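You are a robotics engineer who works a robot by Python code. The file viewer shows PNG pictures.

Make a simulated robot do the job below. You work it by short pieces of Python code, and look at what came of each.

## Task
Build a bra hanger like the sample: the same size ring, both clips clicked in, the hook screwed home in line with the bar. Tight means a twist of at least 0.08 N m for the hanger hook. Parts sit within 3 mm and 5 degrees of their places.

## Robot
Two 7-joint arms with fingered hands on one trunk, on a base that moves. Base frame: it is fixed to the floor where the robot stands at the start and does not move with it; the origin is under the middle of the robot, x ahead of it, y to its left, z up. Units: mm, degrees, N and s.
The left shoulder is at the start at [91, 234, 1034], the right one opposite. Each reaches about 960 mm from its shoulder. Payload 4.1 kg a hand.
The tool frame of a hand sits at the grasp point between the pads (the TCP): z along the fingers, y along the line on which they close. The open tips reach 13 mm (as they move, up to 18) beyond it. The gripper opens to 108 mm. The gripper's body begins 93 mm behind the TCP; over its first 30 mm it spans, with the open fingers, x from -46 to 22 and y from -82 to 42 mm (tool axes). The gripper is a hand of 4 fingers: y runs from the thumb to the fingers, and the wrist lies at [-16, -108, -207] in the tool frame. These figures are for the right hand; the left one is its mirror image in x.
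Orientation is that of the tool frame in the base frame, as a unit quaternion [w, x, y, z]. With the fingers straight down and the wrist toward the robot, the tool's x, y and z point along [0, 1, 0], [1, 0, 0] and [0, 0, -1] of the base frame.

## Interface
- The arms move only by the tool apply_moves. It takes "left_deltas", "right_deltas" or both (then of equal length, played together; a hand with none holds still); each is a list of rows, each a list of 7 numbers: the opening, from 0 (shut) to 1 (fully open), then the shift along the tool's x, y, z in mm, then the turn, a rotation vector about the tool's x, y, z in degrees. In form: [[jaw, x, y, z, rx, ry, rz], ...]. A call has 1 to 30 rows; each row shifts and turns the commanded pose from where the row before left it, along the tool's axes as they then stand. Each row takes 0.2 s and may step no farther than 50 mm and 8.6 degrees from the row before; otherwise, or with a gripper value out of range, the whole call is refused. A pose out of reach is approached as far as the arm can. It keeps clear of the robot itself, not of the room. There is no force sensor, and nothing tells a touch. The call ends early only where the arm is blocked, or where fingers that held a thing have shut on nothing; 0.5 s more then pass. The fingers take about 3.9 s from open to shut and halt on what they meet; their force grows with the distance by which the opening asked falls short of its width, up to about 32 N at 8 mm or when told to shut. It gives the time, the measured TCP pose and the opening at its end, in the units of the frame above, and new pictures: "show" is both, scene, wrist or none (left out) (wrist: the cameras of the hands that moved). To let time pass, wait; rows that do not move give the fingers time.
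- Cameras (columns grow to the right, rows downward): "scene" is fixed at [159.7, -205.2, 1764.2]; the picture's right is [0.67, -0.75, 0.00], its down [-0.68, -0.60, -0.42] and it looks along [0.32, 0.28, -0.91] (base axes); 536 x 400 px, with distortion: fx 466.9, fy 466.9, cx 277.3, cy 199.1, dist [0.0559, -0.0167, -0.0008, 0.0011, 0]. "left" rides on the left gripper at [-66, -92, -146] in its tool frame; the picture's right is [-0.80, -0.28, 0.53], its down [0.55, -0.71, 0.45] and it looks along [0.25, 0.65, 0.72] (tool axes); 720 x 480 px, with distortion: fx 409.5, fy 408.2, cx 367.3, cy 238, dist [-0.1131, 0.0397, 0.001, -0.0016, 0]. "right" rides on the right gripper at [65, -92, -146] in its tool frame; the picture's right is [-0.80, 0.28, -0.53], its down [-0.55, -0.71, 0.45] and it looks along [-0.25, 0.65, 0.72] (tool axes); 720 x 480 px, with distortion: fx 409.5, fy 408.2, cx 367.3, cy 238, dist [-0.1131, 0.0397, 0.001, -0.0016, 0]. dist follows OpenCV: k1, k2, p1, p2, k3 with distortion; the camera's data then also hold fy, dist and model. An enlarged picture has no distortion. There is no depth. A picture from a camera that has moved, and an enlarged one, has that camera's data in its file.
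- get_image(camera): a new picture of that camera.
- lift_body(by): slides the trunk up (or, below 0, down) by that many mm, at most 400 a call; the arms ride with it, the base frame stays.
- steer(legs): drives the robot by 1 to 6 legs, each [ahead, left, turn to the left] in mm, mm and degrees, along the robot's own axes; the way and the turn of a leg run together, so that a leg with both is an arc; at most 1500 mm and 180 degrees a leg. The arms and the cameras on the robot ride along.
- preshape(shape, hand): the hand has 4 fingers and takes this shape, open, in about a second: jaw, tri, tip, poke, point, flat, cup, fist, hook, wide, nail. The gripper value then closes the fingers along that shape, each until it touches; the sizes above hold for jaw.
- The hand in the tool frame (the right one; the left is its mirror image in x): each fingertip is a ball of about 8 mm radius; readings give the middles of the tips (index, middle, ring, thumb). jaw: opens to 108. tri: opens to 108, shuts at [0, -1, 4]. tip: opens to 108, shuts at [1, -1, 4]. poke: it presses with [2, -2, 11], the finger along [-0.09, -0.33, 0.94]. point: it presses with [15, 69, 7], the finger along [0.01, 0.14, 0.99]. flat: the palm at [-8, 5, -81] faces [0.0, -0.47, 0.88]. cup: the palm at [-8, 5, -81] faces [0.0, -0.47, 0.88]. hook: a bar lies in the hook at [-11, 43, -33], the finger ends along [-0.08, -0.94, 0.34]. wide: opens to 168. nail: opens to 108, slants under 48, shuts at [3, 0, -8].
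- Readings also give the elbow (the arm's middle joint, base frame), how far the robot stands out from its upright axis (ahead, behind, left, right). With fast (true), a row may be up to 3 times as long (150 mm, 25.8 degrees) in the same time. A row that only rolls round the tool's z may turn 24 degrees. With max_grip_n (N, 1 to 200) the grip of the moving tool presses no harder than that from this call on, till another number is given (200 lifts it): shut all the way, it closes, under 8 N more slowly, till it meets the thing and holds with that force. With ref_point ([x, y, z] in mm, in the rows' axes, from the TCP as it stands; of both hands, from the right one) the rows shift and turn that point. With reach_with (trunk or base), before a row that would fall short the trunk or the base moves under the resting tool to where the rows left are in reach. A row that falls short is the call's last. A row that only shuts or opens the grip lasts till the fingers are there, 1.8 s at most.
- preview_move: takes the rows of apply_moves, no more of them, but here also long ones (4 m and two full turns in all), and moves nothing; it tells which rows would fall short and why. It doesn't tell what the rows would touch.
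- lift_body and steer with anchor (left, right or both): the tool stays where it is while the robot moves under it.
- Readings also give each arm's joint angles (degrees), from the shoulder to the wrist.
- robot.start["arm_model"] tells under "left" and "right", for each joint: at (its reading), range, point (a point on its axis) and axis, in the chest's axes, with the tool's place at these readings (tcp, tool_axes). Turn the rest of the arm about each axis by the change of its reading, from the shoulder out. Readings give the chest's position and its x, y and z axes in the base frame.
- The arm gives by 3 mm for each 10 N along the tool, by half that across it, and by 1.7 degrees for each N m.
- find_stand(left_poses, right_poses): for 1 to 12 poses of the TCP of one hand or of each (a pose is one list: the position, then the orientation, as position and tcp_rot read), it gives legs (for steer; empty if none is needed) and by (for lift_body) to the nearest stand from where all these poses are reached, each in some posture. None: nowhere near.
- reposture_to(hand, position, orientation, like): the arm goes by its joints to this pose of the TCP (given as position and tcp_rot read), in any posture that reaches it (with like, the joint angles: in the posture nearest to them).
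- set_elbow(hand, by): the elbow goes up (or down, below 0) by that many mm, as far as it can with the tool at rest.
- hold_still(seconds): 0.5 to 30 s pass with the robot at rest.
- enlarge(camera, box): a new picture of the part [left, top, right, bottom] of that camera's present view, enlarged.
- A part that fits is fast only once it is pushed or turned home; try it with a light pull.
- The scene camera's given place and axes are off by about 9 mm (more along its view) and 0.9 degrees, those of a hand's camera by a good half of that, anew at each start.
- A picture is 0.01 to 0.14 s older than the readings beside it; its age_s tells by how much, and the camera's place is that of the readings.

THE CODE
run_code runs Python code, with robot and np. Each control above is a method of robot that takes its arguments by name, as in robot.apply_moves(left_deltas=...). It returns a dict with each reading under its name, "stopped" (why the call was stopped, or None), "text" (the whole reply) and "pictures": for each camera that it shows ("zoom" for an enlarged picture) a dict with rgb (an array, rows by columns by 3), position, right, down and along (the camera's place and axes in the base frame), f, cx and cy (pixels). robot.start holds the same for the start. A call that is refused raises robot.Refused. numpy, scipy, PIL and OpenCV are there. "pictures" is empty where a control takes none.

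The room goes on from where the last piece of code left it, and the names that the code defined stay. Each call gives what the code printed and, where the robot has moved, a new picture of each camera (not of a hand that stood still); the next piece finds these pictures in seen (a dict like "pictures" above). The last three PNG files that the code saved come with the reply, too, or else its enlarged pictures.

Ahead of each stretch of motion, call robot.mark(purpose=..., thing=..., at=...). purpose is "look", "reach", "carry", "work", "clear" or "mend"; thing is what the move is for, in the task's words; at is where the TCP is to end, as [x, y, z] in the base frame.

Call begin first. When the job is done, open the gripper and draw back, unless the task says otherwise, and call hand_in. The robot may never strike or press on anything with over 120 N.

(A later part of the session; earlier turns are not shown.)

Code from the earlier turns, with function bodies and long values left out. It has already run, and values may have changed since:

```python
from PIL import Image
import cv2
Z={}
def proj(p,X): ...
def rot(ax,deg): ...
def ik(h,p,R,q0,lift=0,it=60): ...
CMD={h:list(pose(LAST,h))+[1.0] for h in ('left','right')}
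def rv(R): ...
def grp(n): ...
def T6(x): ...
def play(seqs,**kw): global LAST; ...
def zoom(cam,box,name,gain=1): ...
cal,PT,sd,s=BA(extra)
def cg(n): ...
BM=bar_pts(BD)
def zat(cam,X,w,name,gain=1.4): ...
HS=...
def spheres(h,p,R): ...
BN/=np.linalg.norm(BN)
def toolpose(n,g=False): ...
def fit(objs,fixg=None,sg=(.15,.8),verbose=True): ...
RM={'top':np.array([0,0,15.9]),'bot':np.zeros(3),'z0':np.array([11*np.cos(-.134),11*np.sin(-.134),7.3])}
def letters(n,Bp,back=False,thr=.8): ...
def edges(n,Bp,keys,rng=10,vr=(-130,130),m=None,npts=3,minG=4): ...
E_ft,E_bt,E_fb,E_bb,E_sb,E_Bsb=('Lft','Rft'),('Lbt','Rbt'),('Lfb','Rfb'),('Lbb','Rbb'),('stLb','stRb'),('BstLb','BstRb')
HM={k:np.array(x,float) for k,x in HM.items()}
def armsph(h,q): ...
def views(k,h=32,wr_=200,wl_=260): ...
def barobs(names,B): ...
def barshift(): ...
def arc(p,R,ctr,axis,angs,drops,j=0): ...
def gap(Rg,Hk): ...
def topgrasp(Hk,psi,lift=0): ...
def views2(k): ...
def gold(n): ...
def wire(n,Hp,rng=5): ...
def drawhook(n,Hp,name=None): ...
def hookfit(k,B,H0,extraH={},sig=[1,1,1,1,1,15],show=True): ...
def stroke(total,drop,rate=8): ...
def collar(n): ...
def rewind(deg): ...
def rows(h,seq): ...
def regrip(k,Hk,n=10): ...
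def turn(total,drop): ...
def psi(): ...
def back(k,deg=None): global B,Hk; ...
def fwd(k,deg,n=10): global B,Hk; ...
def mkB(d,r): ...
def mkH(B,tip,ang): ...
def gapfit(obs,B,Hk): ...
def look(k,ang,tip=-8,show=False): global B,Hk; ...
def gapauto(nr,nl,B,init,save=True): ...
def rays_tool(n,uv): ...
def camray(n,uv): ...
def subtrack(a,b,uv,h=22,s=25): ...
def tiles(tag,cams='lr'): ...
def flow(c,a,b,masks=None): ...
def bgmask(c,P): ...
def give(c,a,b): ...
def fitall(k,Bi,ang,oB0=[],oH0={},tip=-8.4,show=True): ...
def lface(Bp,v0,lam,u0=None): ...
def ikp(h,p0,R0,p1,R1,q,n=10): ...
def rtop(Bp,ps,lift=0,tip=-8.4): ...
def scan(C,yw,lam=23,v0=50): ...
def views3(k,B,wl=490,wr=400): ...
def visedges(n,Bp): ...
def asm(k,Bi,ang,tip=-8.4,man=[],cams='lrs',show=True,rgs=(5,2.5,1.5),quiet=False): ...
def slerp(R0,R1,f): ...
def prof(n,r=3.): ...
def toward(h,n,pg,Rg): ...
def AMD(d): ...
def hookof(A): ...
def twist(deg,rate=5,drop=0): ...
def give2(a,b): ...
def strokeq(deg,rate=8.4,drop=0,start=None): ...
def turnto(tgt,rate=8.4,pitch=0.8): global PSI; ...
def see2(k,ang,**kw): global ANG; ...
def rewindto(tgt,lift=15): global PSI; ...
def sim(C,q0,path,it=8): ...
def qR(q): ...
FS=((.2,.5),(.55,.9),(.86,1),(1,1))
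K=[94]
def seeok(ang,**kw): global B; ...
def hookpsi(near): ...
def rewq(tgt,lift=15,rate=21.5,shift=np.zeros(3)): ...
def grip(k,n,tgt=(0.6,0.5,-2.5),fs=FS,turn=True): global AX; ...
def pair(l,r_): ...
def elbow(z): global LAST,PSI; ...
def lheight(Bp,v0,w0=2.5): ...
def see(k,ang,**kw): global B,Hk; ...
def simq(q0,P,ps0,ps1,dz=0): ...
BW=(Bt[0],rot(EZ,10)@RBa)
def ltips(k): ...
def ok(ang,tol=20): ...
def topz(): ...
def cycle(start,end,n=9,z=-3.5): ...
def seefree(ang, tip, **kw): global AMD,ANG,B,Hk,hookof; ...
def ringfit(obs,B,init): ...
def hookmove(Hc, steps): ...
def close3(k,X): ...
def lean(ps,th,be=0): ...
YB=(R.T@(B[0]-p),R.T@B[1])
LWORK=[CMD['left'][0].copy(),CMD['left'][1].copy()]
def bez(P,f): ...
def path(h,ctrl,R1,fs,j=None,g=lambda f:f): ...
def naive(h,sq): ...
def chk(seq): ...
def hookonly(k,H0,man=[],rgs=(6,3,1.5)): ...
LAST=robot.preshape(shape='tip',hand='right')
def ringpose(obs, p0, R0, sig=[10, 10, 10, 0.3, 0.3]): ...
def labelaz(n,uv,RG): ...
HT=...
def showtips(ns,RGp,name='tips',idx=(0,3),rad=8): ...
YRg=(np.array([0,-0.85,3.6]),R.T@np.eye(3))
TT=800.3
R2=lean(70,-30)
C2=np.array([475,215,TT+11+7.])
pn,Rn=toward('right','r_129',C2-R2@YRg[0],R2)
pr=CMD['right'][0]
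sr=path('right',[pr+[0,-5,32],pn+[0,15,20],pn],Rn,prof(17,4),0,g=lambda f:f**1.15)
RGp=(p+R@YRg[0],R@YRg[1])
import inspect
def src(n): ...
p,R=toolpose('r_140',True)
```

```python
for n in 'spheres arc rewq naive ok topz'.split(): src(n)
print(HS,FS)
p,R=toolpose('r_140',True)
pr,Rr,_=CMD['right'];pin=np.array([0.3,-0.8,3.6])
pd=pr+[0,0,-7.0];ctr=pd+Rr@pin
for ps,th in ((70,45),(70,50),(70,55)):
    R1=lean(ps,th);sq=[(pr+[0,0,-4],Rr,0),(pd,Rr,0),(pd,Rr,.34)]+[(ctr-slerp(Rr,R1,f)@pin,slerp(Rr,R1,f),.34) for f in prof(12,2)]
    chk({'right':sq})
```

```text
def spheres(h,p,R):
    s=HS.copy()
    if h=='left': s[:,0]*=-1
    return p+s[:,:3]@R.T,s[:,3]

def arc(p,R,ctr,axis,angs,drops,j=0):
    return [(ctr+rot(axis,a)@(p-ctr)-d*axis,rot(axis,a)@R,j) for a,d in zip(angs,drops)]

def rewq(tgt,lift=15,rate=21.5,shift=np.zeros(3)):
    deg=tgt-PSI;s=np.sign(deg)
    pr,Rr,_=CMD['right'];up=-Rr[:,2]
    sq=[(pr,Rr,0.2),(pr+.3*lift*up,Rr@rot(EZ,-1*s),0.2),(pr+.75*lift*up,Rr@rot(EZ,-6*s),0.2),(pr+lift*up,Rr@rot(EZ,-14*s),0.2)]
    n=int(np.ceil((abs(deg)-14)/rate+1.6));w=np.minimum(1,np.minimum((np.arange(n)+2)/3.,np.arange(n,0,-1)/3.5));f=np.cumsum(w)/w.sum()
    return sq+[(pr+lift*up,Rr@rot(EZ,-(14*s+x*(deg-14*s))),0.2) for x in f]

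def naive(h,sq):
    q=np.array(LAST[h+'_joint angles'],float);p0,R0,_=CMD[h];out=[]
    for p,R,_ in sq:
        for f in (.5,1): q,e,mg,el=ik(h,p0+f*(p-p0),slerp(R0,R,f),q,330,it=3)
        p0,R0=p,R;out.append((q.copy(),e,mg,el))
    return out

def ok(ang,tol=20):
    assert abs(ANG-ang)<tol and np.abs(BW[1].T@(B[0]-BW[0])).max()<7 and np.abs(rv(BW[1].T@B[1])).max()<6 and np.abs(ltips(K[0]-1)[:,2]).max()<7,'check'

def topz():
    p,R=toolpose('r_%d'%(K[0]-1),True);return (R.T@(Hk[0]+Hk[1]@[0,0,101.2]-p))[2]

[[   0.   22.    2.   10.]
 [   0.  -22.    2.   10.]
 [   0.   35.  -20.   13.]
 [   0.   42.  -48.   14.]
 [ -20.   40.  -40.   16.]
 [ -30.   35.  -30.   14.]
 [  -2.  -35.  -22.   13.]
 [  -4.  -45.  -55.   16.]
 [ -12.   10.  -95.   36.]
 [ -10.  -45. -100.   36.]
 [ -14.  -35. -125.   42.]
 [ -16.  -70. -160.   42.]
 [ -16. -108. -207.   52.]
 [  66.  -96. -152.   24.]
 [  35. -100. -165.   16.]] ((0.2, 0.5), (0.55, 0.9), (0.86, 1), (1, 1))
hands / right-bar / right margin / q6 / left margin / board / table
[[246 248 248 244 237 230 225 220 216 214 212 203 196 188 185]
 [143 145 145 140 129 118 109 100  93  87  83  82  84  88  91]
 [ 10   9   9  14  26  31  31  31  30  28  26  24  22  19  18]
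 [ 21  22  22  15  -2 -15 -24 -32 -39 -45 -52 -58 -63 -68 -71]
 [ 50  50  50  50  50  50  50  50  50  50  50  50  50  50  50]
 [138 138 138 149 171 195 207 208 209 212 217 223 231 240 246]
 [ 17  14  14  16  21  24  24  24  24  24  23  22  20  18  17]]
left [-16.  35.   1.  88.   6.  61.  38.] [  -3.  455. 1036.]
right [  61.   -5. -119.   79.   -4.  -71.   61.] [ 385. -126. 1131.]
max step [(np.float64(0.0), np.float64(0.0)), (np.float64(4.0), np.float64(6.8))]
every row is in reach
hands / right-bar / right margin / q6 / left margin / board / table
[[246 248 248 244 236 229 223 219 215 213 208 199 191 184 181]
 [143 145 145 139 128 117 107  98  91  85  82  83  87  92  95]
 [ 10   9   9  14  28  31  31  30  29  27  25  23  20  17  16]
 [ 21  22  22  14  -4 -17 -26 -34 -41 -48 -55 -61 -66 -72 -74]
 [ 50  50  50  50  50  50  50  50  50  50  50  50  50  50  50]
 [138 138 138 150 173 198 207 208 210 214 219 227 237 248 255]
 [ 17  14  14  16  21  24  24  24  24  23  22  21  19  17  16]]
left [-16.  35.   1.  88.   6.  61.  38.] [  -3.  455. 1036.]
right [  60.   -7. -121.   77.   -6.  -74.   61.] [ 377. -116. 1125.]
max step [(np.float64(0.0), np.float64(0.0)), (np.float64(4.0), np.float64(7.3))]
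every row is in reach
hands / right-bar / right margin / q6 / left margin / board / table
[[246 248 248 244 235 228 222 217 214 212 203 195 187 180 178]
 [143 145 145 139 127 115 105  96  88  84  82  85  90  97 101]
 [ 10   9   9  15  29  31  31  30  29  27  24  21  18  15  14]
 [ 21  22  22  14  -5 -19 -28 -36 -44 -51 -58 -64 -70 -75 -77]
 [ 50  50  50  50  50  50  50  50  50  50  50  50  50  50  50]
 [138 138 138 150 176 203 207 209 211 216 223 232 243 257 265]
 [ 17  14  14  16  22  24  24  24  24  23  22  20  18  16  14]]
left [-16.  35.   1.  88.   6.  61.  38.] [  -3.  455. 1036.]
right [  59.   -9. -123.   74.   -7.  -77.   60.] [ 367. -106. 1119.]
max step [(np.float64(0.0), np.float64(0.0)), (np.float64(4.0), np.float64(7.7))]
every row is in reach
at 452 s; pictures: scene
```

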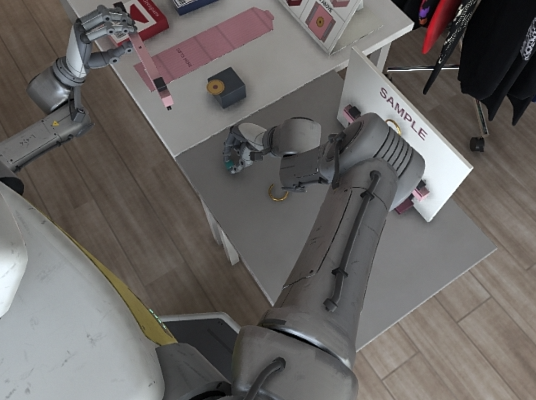

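```python
pr,Rr,_=CMD['right'];pd=pr+[0,0,-6.8]
robot.mark(purpose='mend',thing='size ring',at=[476.8,214.1,814.5])
play({'right':[(pr+[0,0,-4],Rr,0),(pd,Rr,0),(pd,Rr,0),(pd,Rr,.34)]})
print(LAST['right_fingertips'])
RG=(p+R@YRg[0]+[0,0,-7],R@YRg[1])
close3('141',RG[0]);showtips(['r_c141','s_c141'],RG)
```

```text
t 454.3 stopped None
right [478.5 214.2 815.9] err [ 4.26 -1.58  0.16] [-0.1  -0.1  -0.37] w 36.3 tips [[-0.1, 26.8, 5.3], [-9.7, -4.7, -51.3], [-27.3, -7.9, -59.6], [-1.5, -26.5, 3.0]] q [80.2, -0.6, -136.6, 66.0, 55.2, 21.4, 74.2] el [437.3, -128.5, 1246.8]
[[-0.1, 26.8, 5.3], [-9.7, -4.7, -51.3], [-27.3, -7.9, -59.6], [-1.5, -26.5, 3.0]]
at 454 s; pictures: scene, right, s_c141.png, l_c141.png, tips.png
```

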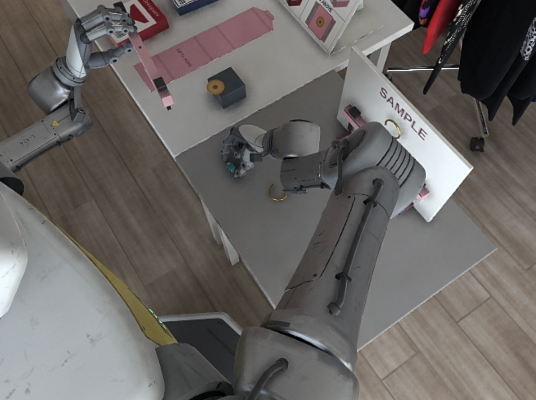

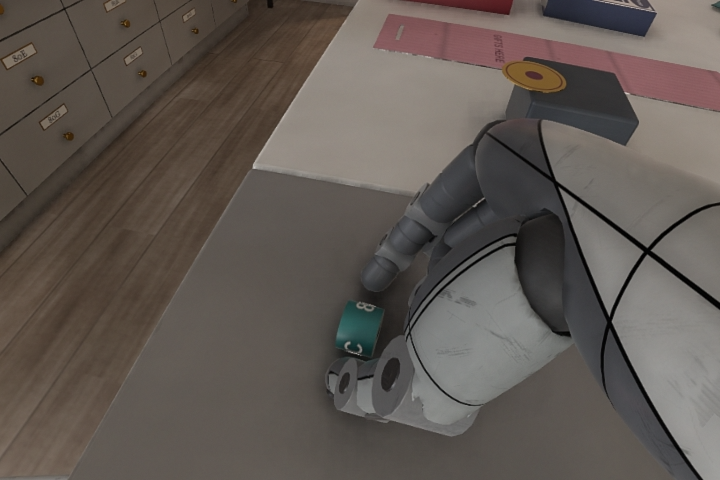

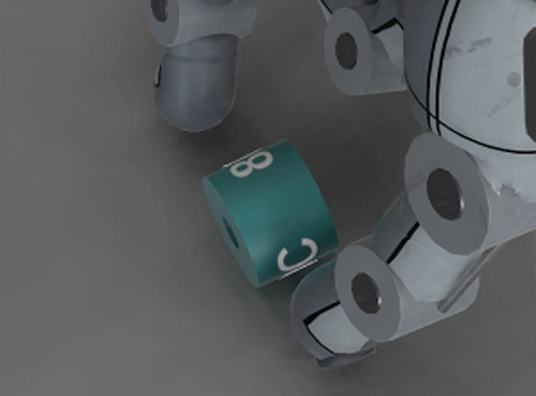

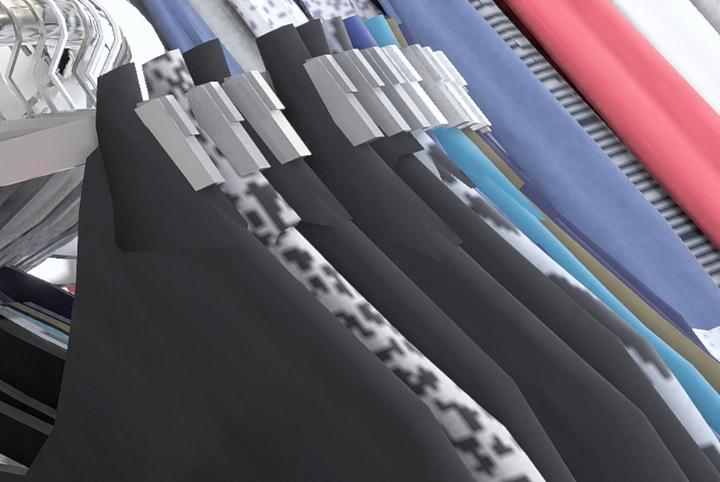

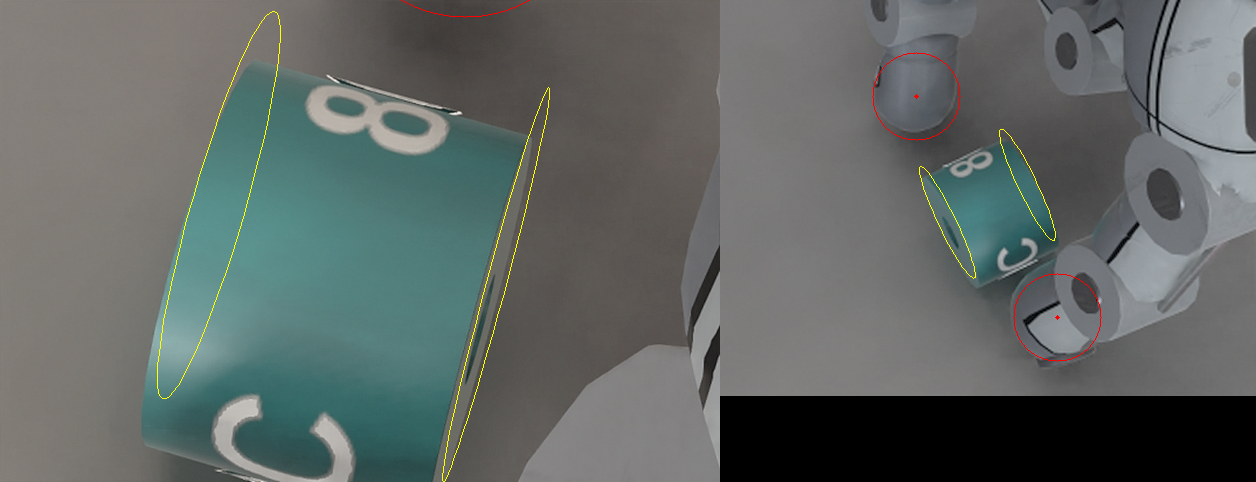

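```python
pr,Rr,_=CMD['right'];pin=np.array([0.,-0.8,3.6]);ctr=pr+Rr@pin;R1=lean(70,50);sh=Rr[:,1]*-2.0
sq=[(ctr+sh*min(1,3*f)+[0,0,1.0*np.sin(np.pi*f*.8)]-slerp(Rr,R1,f)@pin,slerp(Rr,R1,f),.34) for f in prof(13,2)]
robot.mark(purpose='mend',thing='size ring',at=[float(x) for x in sq[-1][0]])
play({'right':sq})
RG=(RG[0]+Rr[:,1]*-2.5,RG[1])
zat('right',RG[0],120,'r_c142',1.5);zat('scene',RG[0],40,'s_c142',1.2);showtips(['r_c142','s_c142'],RG)
```

```text
t 457.4 stopped None
right [472.8 215.3 813.3] err [ 3.53 -0.16 -2.22] [ 0.21 -0.04 -0.36] w 37.5 tips [[-0.1, 26.8, 5.3], [-9.2, -4.1, -50.5], [-27.3, -7.9, -59.6], [-1.5, -27.2, 2.7]] q [53.6, -5.0, -115.3, 74.8, -12.0, -72.4, 54.8] el [356.6, -136.4, 1103.8]
at 457 s; pictures: scene, right, r_c142.png, s_c142.png, tips.png
```

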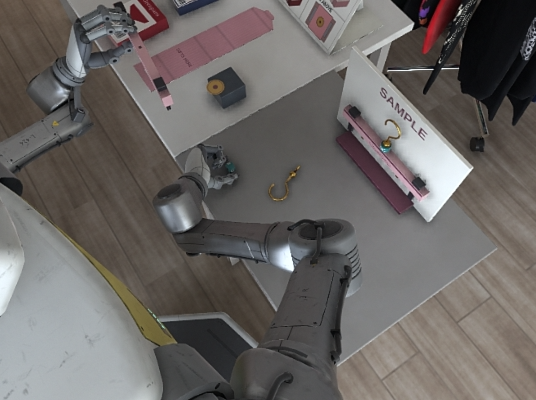

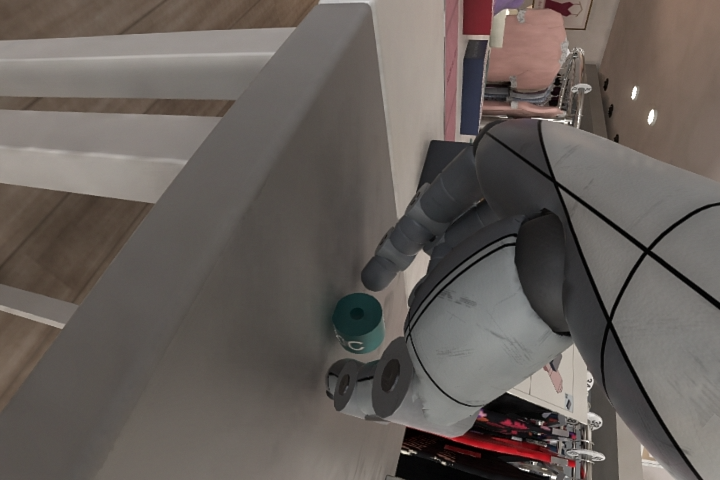

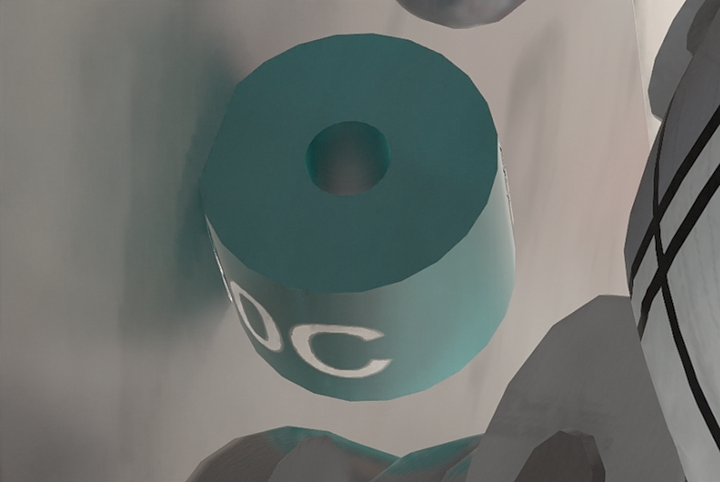

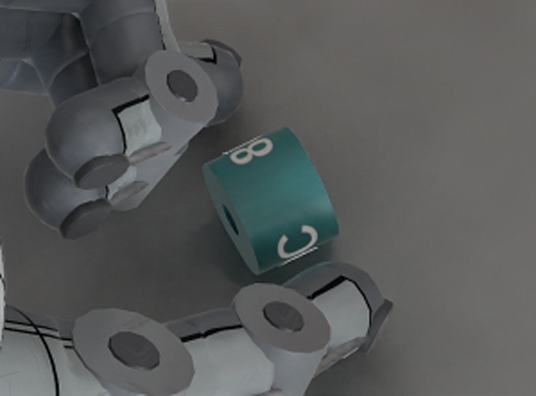

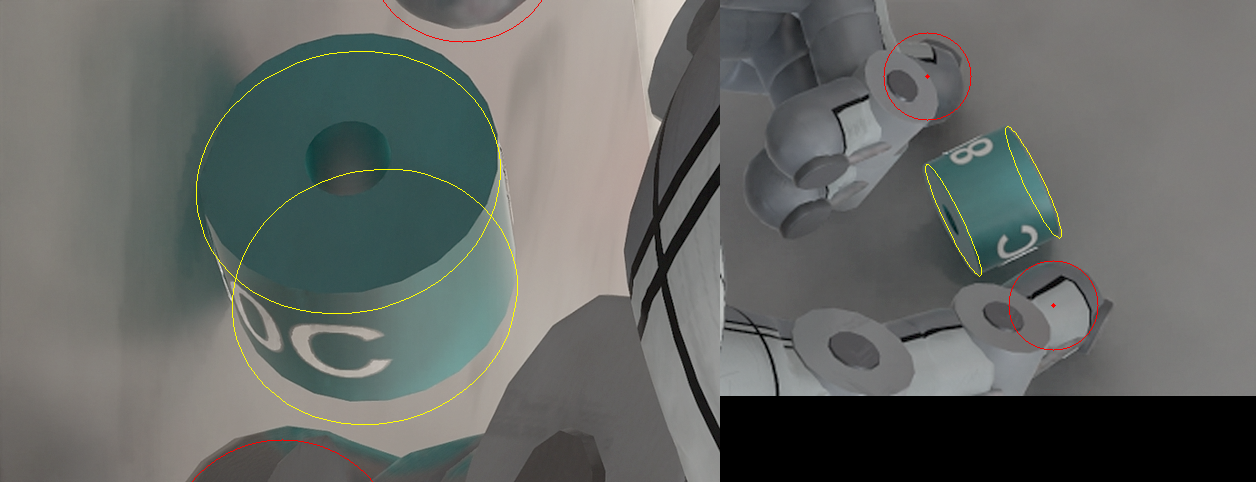

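```python
ob=[('r_c142',-8,11,[(372,33),(440,45),(497,140),(470,231),(400,282),(332,292),(240,263),(203,190),(236,87)]),('r_c142',8,11,[(514,270),(490,340),(420,391),(358,401),(290,380)]),
('s_c142',-8,11,[(203,168),(205,190),(219,232),(240,263),(257,274)]),('s_c142',8,11,[(289,128),(310,152),(330,190),(339,230)])]
RG=ringpose(ob,*RG)
p,R=toolpose('r_c142',True);print(R.T@(RG[0]-p),R.T@RG[1][:,2])
print(labelaz('r_c142',(252,317),RG),R[:,1])
```

```text
ring [476.93 213.92 810.65] axis [ 0.94 -0.33 -0.01] scene off [-1.1  -0.68 -0.36] rms 1.4
[0.29 0.09 5.36] [-0.64  0.02  0.77]
(array([-0.29, -0.83, -0.48]), np.float64(4.235927383717778)) [0.35 0.94 0.  ]
at 457 s; pictures: none, as the robot has not moved
```

```python
pr,Rr,_=CMD['right'];pn=pr+Rr@[0.0,0.3,1.5]
robot.mark(purpose='reach',thing='size ring',at=[float(x) for x in pn+[3.5,0,-2]])
play({'right':[(pn,Rr,.28),(pn,Rr,0),(pn,Rr,0)]},max_grip_n=6)
zat('right',RG[0],120,'r_c143',1.5);zat('scene',RG[0],40,'s_c143',1.2);showtips(['r_c143','s_c143'],RG)
```

```text
t 459.5 stopped None
right [472.2 211.8 814.3] err [ 1.74 -3.55 -0.26] [ 0.31 -0.06 -0.32] w 12.8 tips [[0.7, 14.2, 4.5], [-9.5, -4.1, -58.5], [-26.8, -7.3, -66.0], [-0.2, -18.5, 3.9]] q [52.3, -4.6, -113.9, 74.4, -13.3, -71.7, 53.4] el [349.4, -140.8, 1097.7]
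at 459 s; pictures: scene, right, r_c143.png, s_c143.png, tips.png
```

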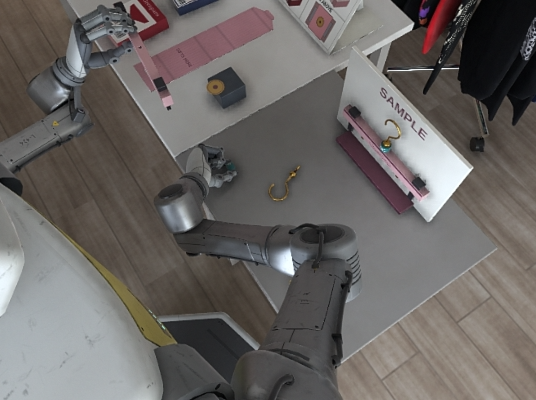

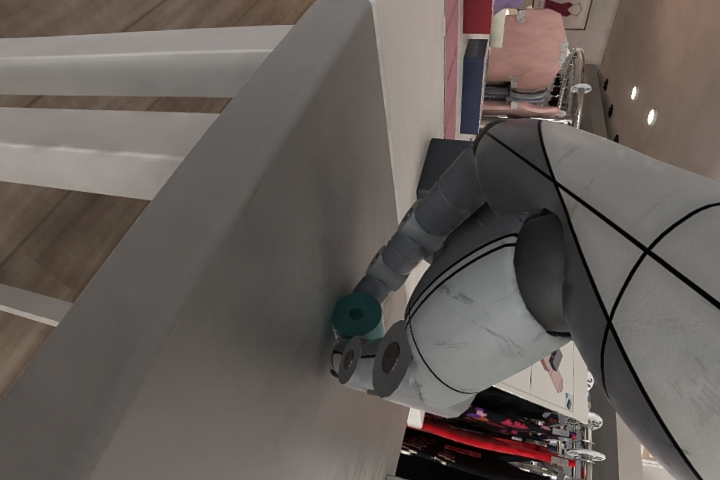

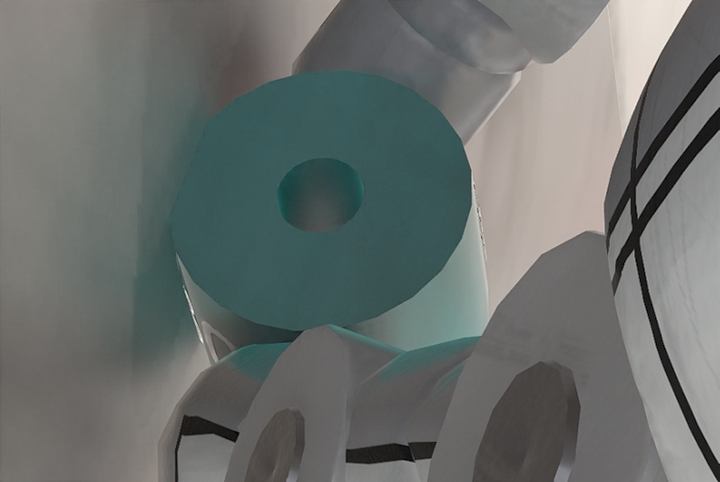

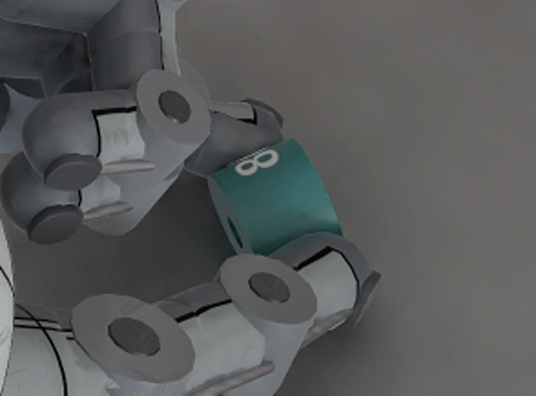

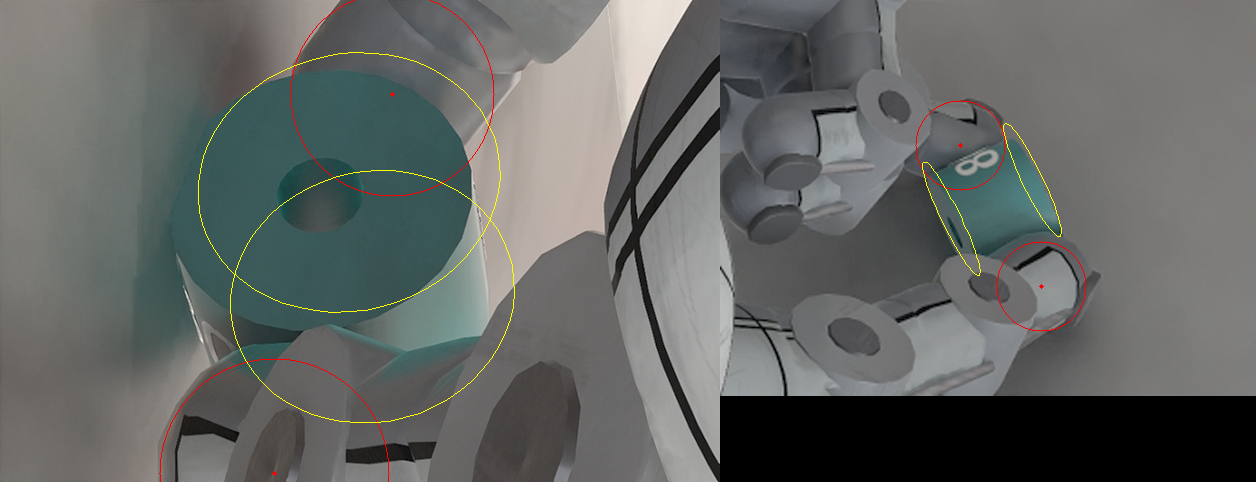

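```python
ob=[('r_c143',-8,11,[(340,70),(410,88),(470,175),(445,266),(375,316),(290,330),(215,300),(173,228),(207,122),(270,81)])]
p,R=toolpose('r_c143',True)
RG=ringpose(ob,p+R@[0.2,-2.1,4.2],RG[1],sig=[.7,.4,.7,2,2])
YRg=(R.T@(RG[0]-p),R.T@RG[1]);print(YRg)
print('LWORK',LWORK,'BW',BW,'YB',YB)
pl,Rl,_=CMD['left'];print(Rl@YB[1],LWORK[1]@YB[1],LWORK[0]+LWORK[1]@YB[0])
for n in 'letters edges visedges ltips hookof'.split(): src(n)
```

```text
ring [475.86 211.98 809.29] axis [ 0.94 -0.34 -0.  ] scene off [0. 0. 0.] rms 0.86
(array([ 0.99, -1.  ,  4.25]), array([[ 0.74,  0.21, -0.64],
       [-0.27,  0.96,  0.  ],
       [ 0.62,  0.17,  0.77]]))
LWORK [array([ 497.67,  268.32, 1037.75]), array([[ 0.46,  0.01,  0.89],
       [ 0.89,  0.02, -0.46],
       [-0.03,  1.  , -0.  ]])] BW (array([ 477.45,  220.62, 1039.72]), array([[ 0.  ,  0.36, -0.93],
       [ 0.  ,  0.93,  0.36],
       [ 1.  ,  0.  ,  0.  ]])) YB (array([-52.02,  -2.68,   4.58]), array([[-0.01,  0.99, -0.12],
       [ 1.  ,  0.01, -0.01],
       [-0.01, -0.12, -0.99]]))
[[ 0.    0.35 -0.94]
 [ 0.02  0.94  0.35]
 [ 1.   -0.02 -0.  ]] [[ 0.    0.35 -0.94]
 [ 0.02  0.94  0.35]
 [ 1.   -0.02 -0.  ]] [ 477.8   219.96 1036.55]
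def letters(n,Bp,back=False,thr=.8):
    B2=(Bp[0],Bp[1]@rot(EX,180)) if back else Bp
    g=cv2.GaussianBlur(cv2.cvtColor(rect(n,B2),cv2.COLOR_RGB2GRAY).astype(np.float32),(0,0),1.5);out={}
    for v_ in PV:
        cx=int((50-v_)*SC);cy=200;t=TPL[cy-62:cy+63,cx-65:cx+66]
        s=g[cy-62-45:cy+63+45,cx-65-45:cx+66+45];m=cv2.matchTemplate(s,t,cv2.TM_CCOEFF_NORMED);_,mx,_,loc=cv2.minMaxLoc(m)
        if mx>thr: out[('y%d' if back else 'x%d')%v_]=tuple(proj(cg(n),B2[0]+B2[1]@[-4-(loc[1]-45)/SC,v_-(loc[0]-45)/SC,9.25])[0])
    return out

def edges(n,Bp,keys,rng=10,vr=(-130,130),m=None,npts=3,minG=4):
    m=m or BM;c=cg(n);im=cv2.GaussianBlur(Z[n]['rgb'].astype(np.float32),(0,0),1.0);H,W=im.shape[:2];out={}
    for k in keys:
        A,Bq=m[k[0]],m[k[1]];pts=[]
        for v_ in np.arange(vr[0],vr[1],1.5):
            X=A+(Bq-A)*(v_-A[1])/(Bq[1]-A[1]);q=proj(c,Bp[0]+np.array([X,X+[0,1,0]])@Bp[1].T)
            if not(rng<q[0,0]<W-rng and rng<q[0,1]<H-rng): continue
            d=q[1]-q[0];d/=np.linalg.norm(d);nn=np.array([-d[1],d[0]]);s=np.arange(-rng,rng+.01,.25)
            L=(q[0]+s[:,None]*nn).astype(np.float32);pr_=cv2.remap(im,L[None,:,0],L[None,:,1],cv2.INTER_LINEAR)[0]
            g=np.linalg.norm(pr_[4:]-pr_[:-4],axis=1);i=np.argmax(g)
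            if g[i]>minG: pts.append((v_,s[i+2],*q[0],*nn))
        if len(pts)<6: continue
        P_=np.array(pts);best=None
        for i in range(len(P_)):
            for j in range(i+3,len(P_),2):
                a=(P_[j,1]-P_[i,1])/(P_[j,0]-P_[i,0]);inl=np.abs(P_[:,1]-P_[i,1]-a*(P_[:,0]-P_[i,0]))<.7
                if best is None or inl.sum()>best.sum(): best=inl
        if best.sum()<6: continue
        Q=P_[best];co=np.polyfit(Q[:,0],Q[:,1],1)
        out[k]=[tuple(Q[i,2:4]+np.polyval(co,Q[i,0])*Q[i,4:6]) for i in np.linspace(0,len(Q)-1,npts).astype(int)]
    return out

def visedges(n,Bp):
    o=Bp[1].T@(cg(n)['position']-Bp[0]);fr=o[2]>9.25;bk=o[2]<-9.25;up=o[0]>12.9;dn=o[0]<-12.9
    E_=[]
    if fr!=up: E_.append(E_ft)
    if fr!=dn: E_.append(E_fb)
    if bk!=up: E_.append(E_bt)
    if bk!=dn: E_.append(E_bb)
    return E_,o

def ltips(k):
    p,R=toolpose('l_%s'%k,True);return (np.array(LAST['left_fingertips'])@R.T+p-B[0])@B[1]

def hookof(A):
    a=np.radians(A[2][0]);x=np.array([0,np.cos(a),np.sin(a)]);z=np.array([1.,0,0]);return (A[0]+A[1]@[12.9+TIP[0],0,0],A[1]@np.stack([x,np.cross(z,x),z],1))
at 459 s; pictures: none, as the robot has not moved
```

```python
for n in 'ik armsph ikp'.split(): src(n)
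print([ (j['range']) for j in robot.start['arm_model']['right']['joints']] if 'joints' in robot.start['arm_model']['right'] else robot.start['arm_model']['right'].keys())
print(HT, HM.keys())
def boardclear(c,rd):
    al=(PT['bL']-PT['bR']);Lb=np.linalg.norm(al);sv=(c-PT['bR'])@al/Lb
    return (np.sqrt(((c-PT['bR'])@BN)**2+np.maximum(0,np.maximum(-sv,sv-Lb))**2+np.maximum(0,c[:,2]-1052)**2)-rd).min()
q0=np.array([52,-4.6,-114,74,-13,-50,53.])
for yw in (0,-15,-30):
  for ln in (15,25,35):
    R=lean(69+yw,-(90-ln));p=np.array([478,221,1038+13+38.])
    for q_ in (q0,[82,-1,-138,68,60,22,71]):
        q,e,mg,el=ik('right',p,R,np.array(q_,float),330,it=60)
        c,rd=spheres('right',p,R);c2,r2=armsph('right',q)
        print(yw,ln,q.round(),round(e,3),round(mg),el.round(),round(boardclear(np.vstack([c,c2]),np.r_[rd,r2])))
```

```text
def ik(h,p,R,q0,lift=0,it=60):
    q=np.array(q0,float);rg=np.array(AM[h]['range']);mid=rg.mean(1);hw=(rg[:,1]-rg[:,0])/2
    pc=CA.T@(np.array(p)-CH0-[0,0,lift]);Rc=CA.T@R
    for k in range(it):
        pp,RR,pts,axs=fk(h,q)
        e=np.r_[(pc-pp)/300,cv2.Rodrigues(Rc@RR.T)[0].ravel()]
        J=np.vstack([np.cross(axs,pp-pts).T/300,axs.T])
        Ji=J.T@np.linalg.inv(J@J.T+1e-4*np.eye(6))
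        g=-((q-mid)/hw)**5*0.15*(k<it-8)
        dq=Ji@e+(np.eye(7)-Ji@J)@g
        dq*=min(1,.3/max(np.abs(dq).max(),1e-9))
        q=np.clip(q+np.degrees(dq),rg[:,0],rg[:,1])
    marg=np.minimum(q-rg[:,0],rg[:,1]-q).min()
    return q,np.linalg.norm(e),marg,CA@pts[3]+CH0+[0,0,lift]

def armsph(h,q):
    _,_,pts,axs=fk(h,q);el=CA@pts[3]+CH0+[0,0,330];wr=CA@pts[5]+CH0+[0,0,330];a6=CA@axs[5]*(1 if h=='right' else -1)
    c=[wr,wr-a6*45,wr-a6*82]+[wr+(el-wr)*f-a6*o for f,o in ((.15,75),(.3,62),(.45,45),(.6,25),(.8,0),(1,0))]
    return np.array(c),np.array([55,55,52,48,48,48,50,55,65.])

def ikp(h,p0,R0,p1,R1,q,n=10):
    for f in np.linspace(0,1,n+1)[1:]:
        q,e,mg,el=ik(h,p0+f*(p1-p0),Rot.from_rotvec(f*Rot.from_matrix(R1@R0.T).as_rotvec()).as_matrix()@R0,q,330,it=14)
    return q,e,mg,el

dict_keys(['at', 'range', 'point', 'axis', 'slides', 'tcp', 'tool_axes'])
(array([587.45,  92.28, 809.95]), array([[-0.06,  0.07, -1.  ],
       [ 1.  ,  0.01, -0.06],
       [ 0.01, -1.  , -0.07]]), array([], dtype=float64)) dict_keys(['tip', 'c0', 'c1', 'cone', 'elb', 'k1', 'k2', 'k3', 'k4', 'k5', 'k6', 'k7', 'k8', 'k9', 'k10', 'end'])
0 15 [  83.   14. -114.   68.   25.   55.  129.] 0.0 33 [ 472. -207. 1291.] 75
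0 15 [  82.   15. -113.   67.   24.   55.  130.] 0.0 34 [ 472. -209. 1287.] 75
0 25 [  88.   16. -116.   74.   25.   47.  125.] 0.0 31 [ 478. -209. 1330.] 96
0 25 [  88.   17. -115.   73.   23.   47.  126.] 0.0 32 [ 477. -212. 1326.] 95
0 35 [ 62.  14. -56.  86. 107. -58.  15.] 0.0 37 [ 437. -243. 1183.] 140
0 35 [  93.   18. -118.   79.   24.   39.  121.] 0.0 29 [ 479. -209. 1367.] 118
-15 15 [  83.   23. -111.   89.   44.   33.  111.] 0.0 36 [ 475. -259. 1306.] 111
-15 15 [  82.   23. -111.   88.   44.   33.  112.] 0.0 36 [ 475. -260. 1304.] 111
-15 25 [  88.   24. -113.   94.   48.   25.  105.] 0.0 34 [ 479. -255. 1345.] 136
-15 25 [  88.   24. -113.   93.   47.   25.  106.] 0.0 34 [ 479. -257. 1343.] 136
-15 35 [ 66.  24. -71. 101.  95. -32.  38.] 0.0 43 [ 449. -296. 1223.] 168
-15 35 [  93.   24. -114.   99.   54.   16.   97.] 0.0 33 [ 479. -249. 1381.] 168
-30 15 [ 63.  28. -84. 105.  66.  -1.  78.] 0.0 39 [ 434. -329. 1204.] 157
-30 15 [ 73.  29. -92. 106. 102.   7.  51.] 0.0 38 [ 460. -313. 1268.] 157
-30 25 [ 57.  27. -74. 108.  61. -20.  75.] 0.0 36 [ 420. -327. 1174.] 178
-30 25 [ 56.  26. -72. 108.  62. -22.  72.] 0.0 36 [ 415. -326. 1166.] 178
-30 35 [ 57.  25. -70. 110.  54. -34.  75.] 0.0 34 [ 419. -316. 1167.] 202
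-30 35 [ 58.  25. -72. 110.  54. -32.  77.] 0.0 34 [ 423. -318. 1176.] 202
at 459 s; pictures: none, as the robot has not moved
```

```python
zoom('left',[230,40,720,400],'l_144',1.5)
def barL(n,B0):
    B1=B0
    for it in range(2):
        ks,o=visedges(n,B1);d=dict(letters(n,B1,o[2]<0));d.update(edges(n,B1,ks,vr=(-95,25)))
        (B1,)=fit([(BM,None,B1,[(n,d)],[5]*6)],verbose=False)
    return B1
p,R=toolpose('l_144',True);B1=barL('l_144',(p+R@YB[0],R@YB[1]));p,R=toolpose('l_144',True)
Yn=(R.T@(B1[0]-p),R.T@B1[1]);print(Yn[0]-YB[0],rv(YB[1].T@Yn[1]),'tilt',rv(BW[1].T@B1[1]),'tool-cmd',p-CMD['left'][0],rv(R@CMD['left'][1].T));YB=Yn
pl,Rl,_=CMD['left'];RLw=BW[1]@YB[1].T;pLw=BW[0]-RLw@YB[0];print(pLw,rv(RLw@Rl.T))
Rt=lean(10,-40);print('ring axis',Rt@YRg[1][:,2])
OFF=np.array([3.2,-1.8,-0.8]);pt=BW[0]+[0,0,12.9+8+26]-Rt@YRg[0]-OFF
pr,Rr,_=CMD['right'];N=28
fr=np.r_[prof(22,5),np.ones(N-22)];fl=np.r_[np.zeros(N-14),prof(14,4)]
sr=path('right',[pr+[0,0,110],pt+[25,-60,40],pt],Rt,fr,g=lambda f:np.clip((f-.03)/.97,0,1));sl=path('left',[pl+[0,-40,-25],pLw+[0,40,-8],pLw],RLw,fl)
chk({'left':sl,'right':sr})
```

```text
[0.4  2.69 2.19] [0.78 1.79 0.84] tilt [1.25 1.33 2.04] tool-cmd [ 0.73 -0.03  0.68] [-0.28 -0.2  -0.05]
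[ 496.29  269.17 1039.91] [ 1.14 -2.18 -1.3 ]
ring axis [ 0.  0. -1.]
hands / right-bar / right margin / q6 / left margin / board / table
[[183 183 186 192 195 192 194 196 200 207 216 223 229 233 234 226 214 194 171 148 124 103  84  66  50  40  34  31]
 [ 97  90  77  61  46  38  39  40  47  60  76  91  97  96  91  84  73  58  43  27  19  24  29  29  30  30  30  29]
 [ 18  19  20  22  24  26  28  29  31  32  33  30  29  27  26  25  25  25  25  26  26  26  26  26  26  26  26  26]
 [-73 -74 -75 -75 -76 -77 -78 -79 -80 -81 -82 -83 -84 -84 -85 -85 -85 -84 -83 -82 -81 -81 -81 -81 -81 -81 -81 -81]
 [ 50  50  50  50  50  50  50  50  50  50  50  50  50  50  50  50  50  50  50  50  50  48  47  45  44  43  43  43]
 [261 258 252 245 238 232 228 226 224 224 225 226 228 227 227 228 230 232 233 235 236 237 237 237 237 237 237 237]
 [ 19  27  40  57  79 101 123 146 168 190 210 230 240 236 230 223 215 205 196 189 183 181 181 181 181 181 181 181]]
left [-16.  20. -10.  99.  -4.  51.  26.] [ -6. 359. 988.]
right [ 37.   4. -59. 118.  10. -81.  87.] [ 321. -212. 1045.]
max step [(np.float64(20.4), np.float64(0.3)), (np.float64(23.0), np.float64(6.0))]
every row is in reach
at 459 s; pictures: scene, l_144.png
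```

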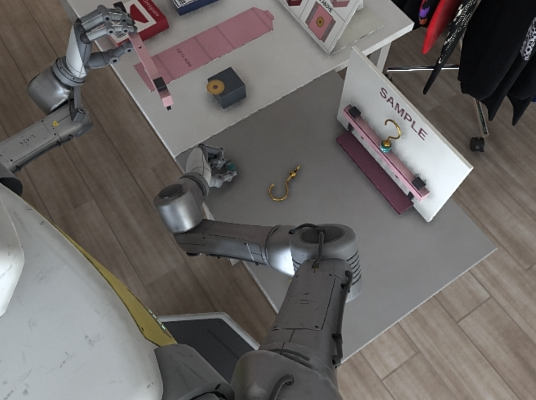

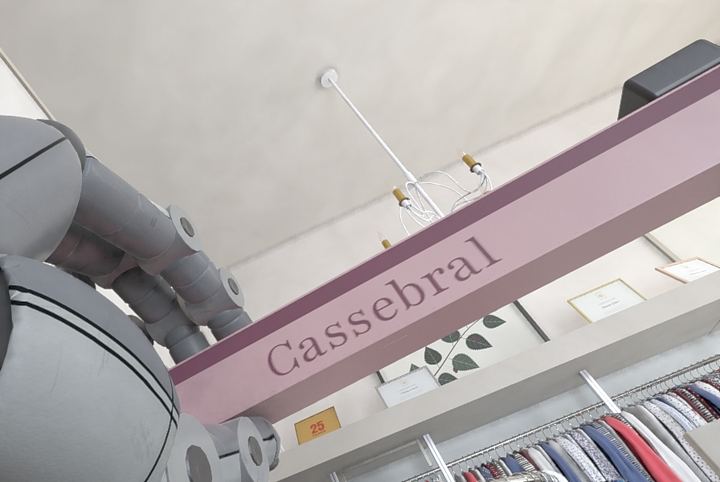

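```python
RLw=rot(BW[1][:,1],0.7)@RLw;pLw=BW[0]-RLw@YB[0]
sl=path('left',[pl+[0,-40,-25],pLw+[0,40,-10],pLw],RLw,fl)
robot.mark(purpose='carry',thing='size ring',at=[float(x) for x in pt+OFF])
play({'left':sl,'right':sr})
X=BW[0]+[0,0,25]
zat('right',X,300,'r_145',1.4);zoom('left',[230,40,720,400],'l_145',1.5);zat('scene',X,70,'s_145',1.2)
```

```text
t 465.6 stopped None
left [ 496.   268.6 1039.7] err [-0.29 -0.57 -0.21] [-0.18 -0.11 -0.17] w 23.2 tips [[-8.4, 17.7, 1.3], [9.5, 18.5, 2.5], [28.2, 19.3, -0.3], [0.6, -17.3, 2.2]] q [-15.6, 19.6, -10.8, 98.8, -4.2, 51.5, 25.8] el [-10.2, 361.8, 995.5]
right [ 478.9  217.  1090.2] err [ 3.05 -2.16  0.16] [ 0.03 -0.26 -0.25] w 13.3 tips [[0.1, 13.3, 4.7], [-8.8, -3.1, -62.6], [-27.3, -4.6, -71.4], [-0.8, -17.7, 3.5]] q [41.9, 9.1, -63.1, 118.0, 11.9, -77.3, 94.9] el [344.7, -239.4, 1076.7]
at 466 s; pictures: scene, right, left, r_145.png, l_145.png, s_145.png
```

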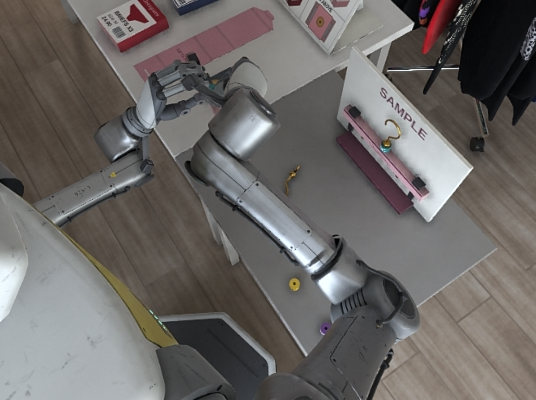

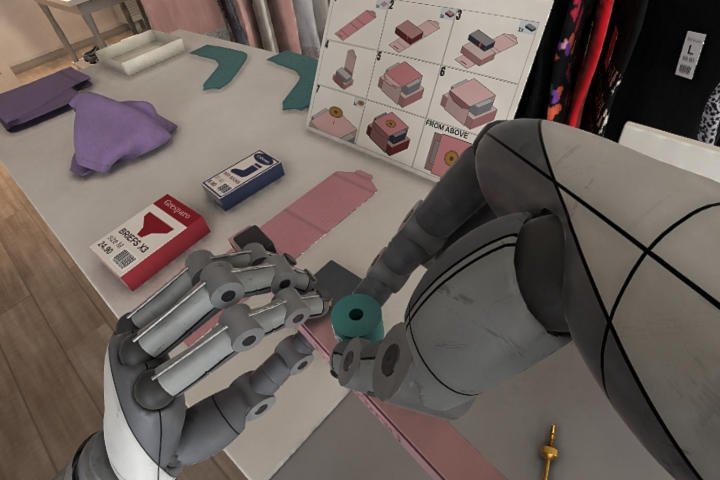

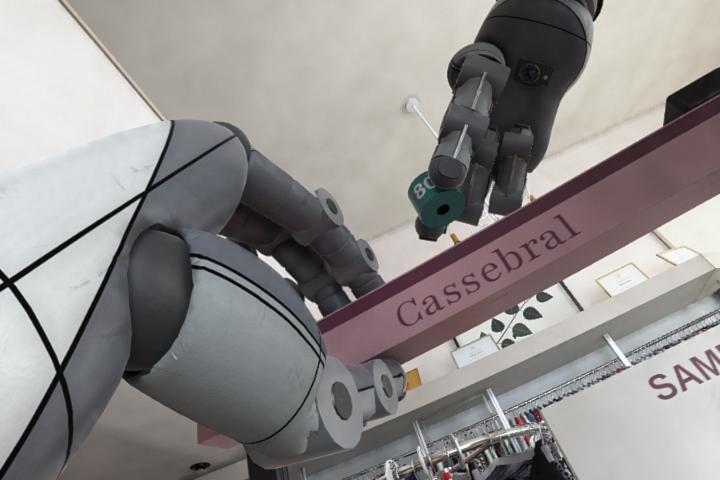

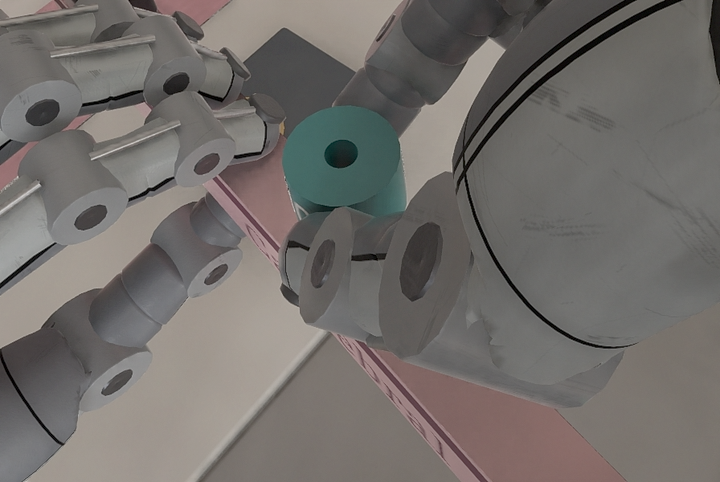

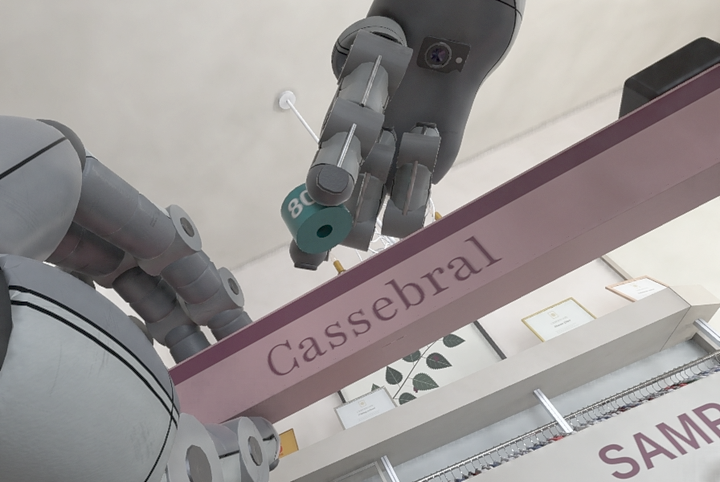

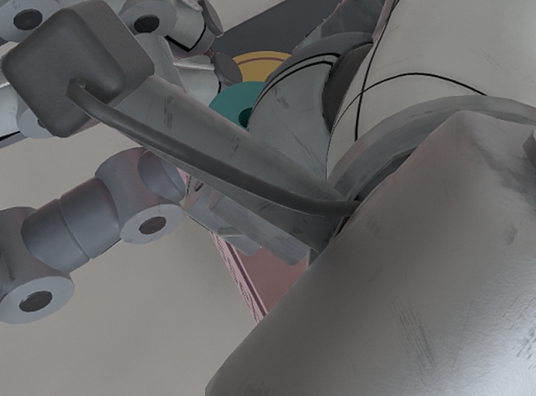

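```python
zoom('left',[380,160,500,240],'l_145b',1.6);zoom('right',[298,278,418,358],'r_145b',1.5)
print(grp('l_145'),grp('l_145b'),grp('r_145'),grp('r_145b'));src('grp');print(RM);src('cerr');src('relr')
```

```text
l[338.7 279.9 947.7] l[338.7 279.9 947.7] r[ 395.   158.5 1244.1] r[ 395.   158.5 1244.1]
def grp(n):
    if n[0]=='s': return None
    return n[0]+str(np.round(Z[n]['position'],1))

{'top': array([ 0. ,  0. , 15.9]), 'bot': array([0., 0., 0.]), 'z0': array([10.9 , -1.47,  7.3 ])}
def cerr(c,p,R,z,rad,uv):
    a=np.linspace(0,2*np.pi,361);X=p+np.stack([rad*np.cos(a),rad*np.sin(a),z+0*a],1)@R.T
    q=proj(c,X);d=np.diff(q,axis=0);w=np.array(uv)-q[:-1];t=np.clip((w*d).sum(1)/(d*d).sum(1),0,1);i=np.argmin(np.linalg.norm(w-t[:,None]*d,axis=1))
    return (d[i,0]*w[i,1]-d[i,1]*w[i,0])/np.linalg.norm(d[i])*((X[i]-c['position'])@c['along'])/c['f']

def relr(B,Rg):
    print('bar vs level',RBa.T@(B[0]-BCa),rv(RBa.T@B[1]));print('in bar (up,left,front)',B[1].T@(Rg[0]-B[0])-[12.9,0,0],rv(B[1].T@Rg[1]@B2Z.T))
at 466 s; pictures: l_145b.png, r_145b.png
```

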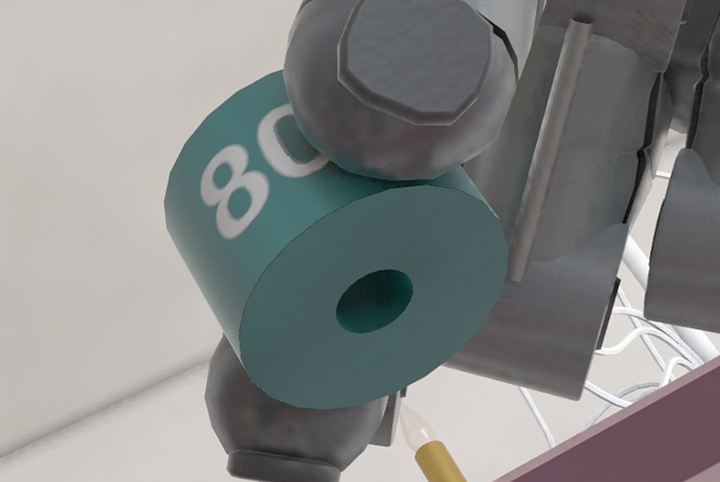

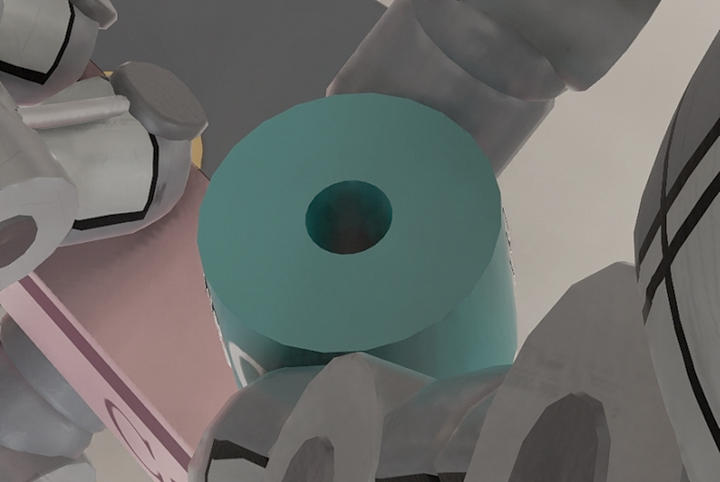

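```python
oR=[('l_145b',{('circ',0,11):[(420,184),(470,194),(500,224),(508,268),(490,318),(447,361),(395,394),(325,409),(272,398),(245,370),(240,328),(256,283),(297,238),(352,202)],('circ',15.9,11):[(282,70),(225,101),(183,146),(167,186),(166,225)]}),
('r_145b',{('circ',15.9,11):[(365,93),(432,107),(482,148),(501,205),(488,262),(444,318),(378,347),(320,351),(255,331),(210,282),(197,230),(212,178),(255,128),(310,101)]})]
def barring(ns,oR,B0,Rg0):
    B1,Rg=B0,Rg0
    for it in range(3):
        ob=[]
        for n in ns:
            ks,o=visedges(n,B1);d=dict(letters(n,B1,o[2]<0)) if abs(o[2])>60 else {};d.update(edges(n,B1,ks,vr=(-95,35 if n[0]=='r' else 25)));ob.append((n,d))
        B1,Rg=fit([(BM,None,B1,ob,[5]*6),(RM,None,Rg,oR,[20,20,20,10,10,.1])],verbose=it==2)
    print([list(o[1]) for o in ob]);print('bar vs BW',BW[1].T@(B1[0]-BW[0]),rv(BW[1].T@B1[1]));print('ring bottom (up,left,front)',B1[1].T@(Rg[0]-B1[0])-[12.9,0,0],'tilt',np.degrees(B1[1].T@Rg[1][:,2])[1:])
    return B1,Rg
B1,Rg=barring(['l_145','r_145'],oR,BW,(BW[0]+[0,0,39],BW[1][:,[1,2,0]]))
p,R=toolpose('r_145',True);print(R.T@(Rg[0]+8*Rg[1][:,2]-p),R.T@Rg[1][:,2])
def drawbar(n,Bp,name):
    c=cg(n);im=(255*(Z[n]['rgb']/255.)**(1/1.4)).astype(np.uint8).copy()
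    for k in (E_ft,E_fb,E_bt,E_bb):
        A,Bq=BM[k[0]],BM[k[1]]
        for v_ in range(-130,131,5):
            q=proj(c,Bp[0]+Bp[1]@(A+(Bq-A)*(v_-A[1])/(Bq[1]-A[1])))[0];cv2.circle(im,tuple(int(round(x)) for x in q),1,(255,255,0),-1)
    cv2.polylines(im,[proj(c,Bp[0]+np.array([[12.9,a*2.9,b*2.9] for a,b in ((1,1),(1,-1),(-1,-1),(-1,1))])@Bp[1].T).round().astype(np.int32)],True,(0,255,0),1)
    Image.fromarray(im).save(name+'.png')
drawbar('r_145',B1,'ov_r');drawbar('l_145',B1,'ov_l')
```

```text
groups {'l[338.7 279.9 947.7]': array([ 0.02, -0.04, -0.01, -0.24,  0.19, -0.32]), 'r[ 395.   158.5 1244.1]': array([-0.01,  0.  ,  0.01,  0.32, -0.2 , -0.24])}
[['x29', 'x17', 'x6', 'x-6', 'x-17', 'x-29', ('Lft', 'Rft'), ('Lbb', 'Rbb')], [('Lfb', 'Rfb')]]
bar vs BW [ 1.58 -1.25 -1.17] [-1.85  0.07 -0.6 ]
ring bottom (up,left,front) [24.73  0.72  1.58] tilt [0.71 0.19]
[ 0.91 -1.24  4.41] [ 0.65  0.   -0.76]
at 466 s; pictures: ov_r.png, ov_l.png
```

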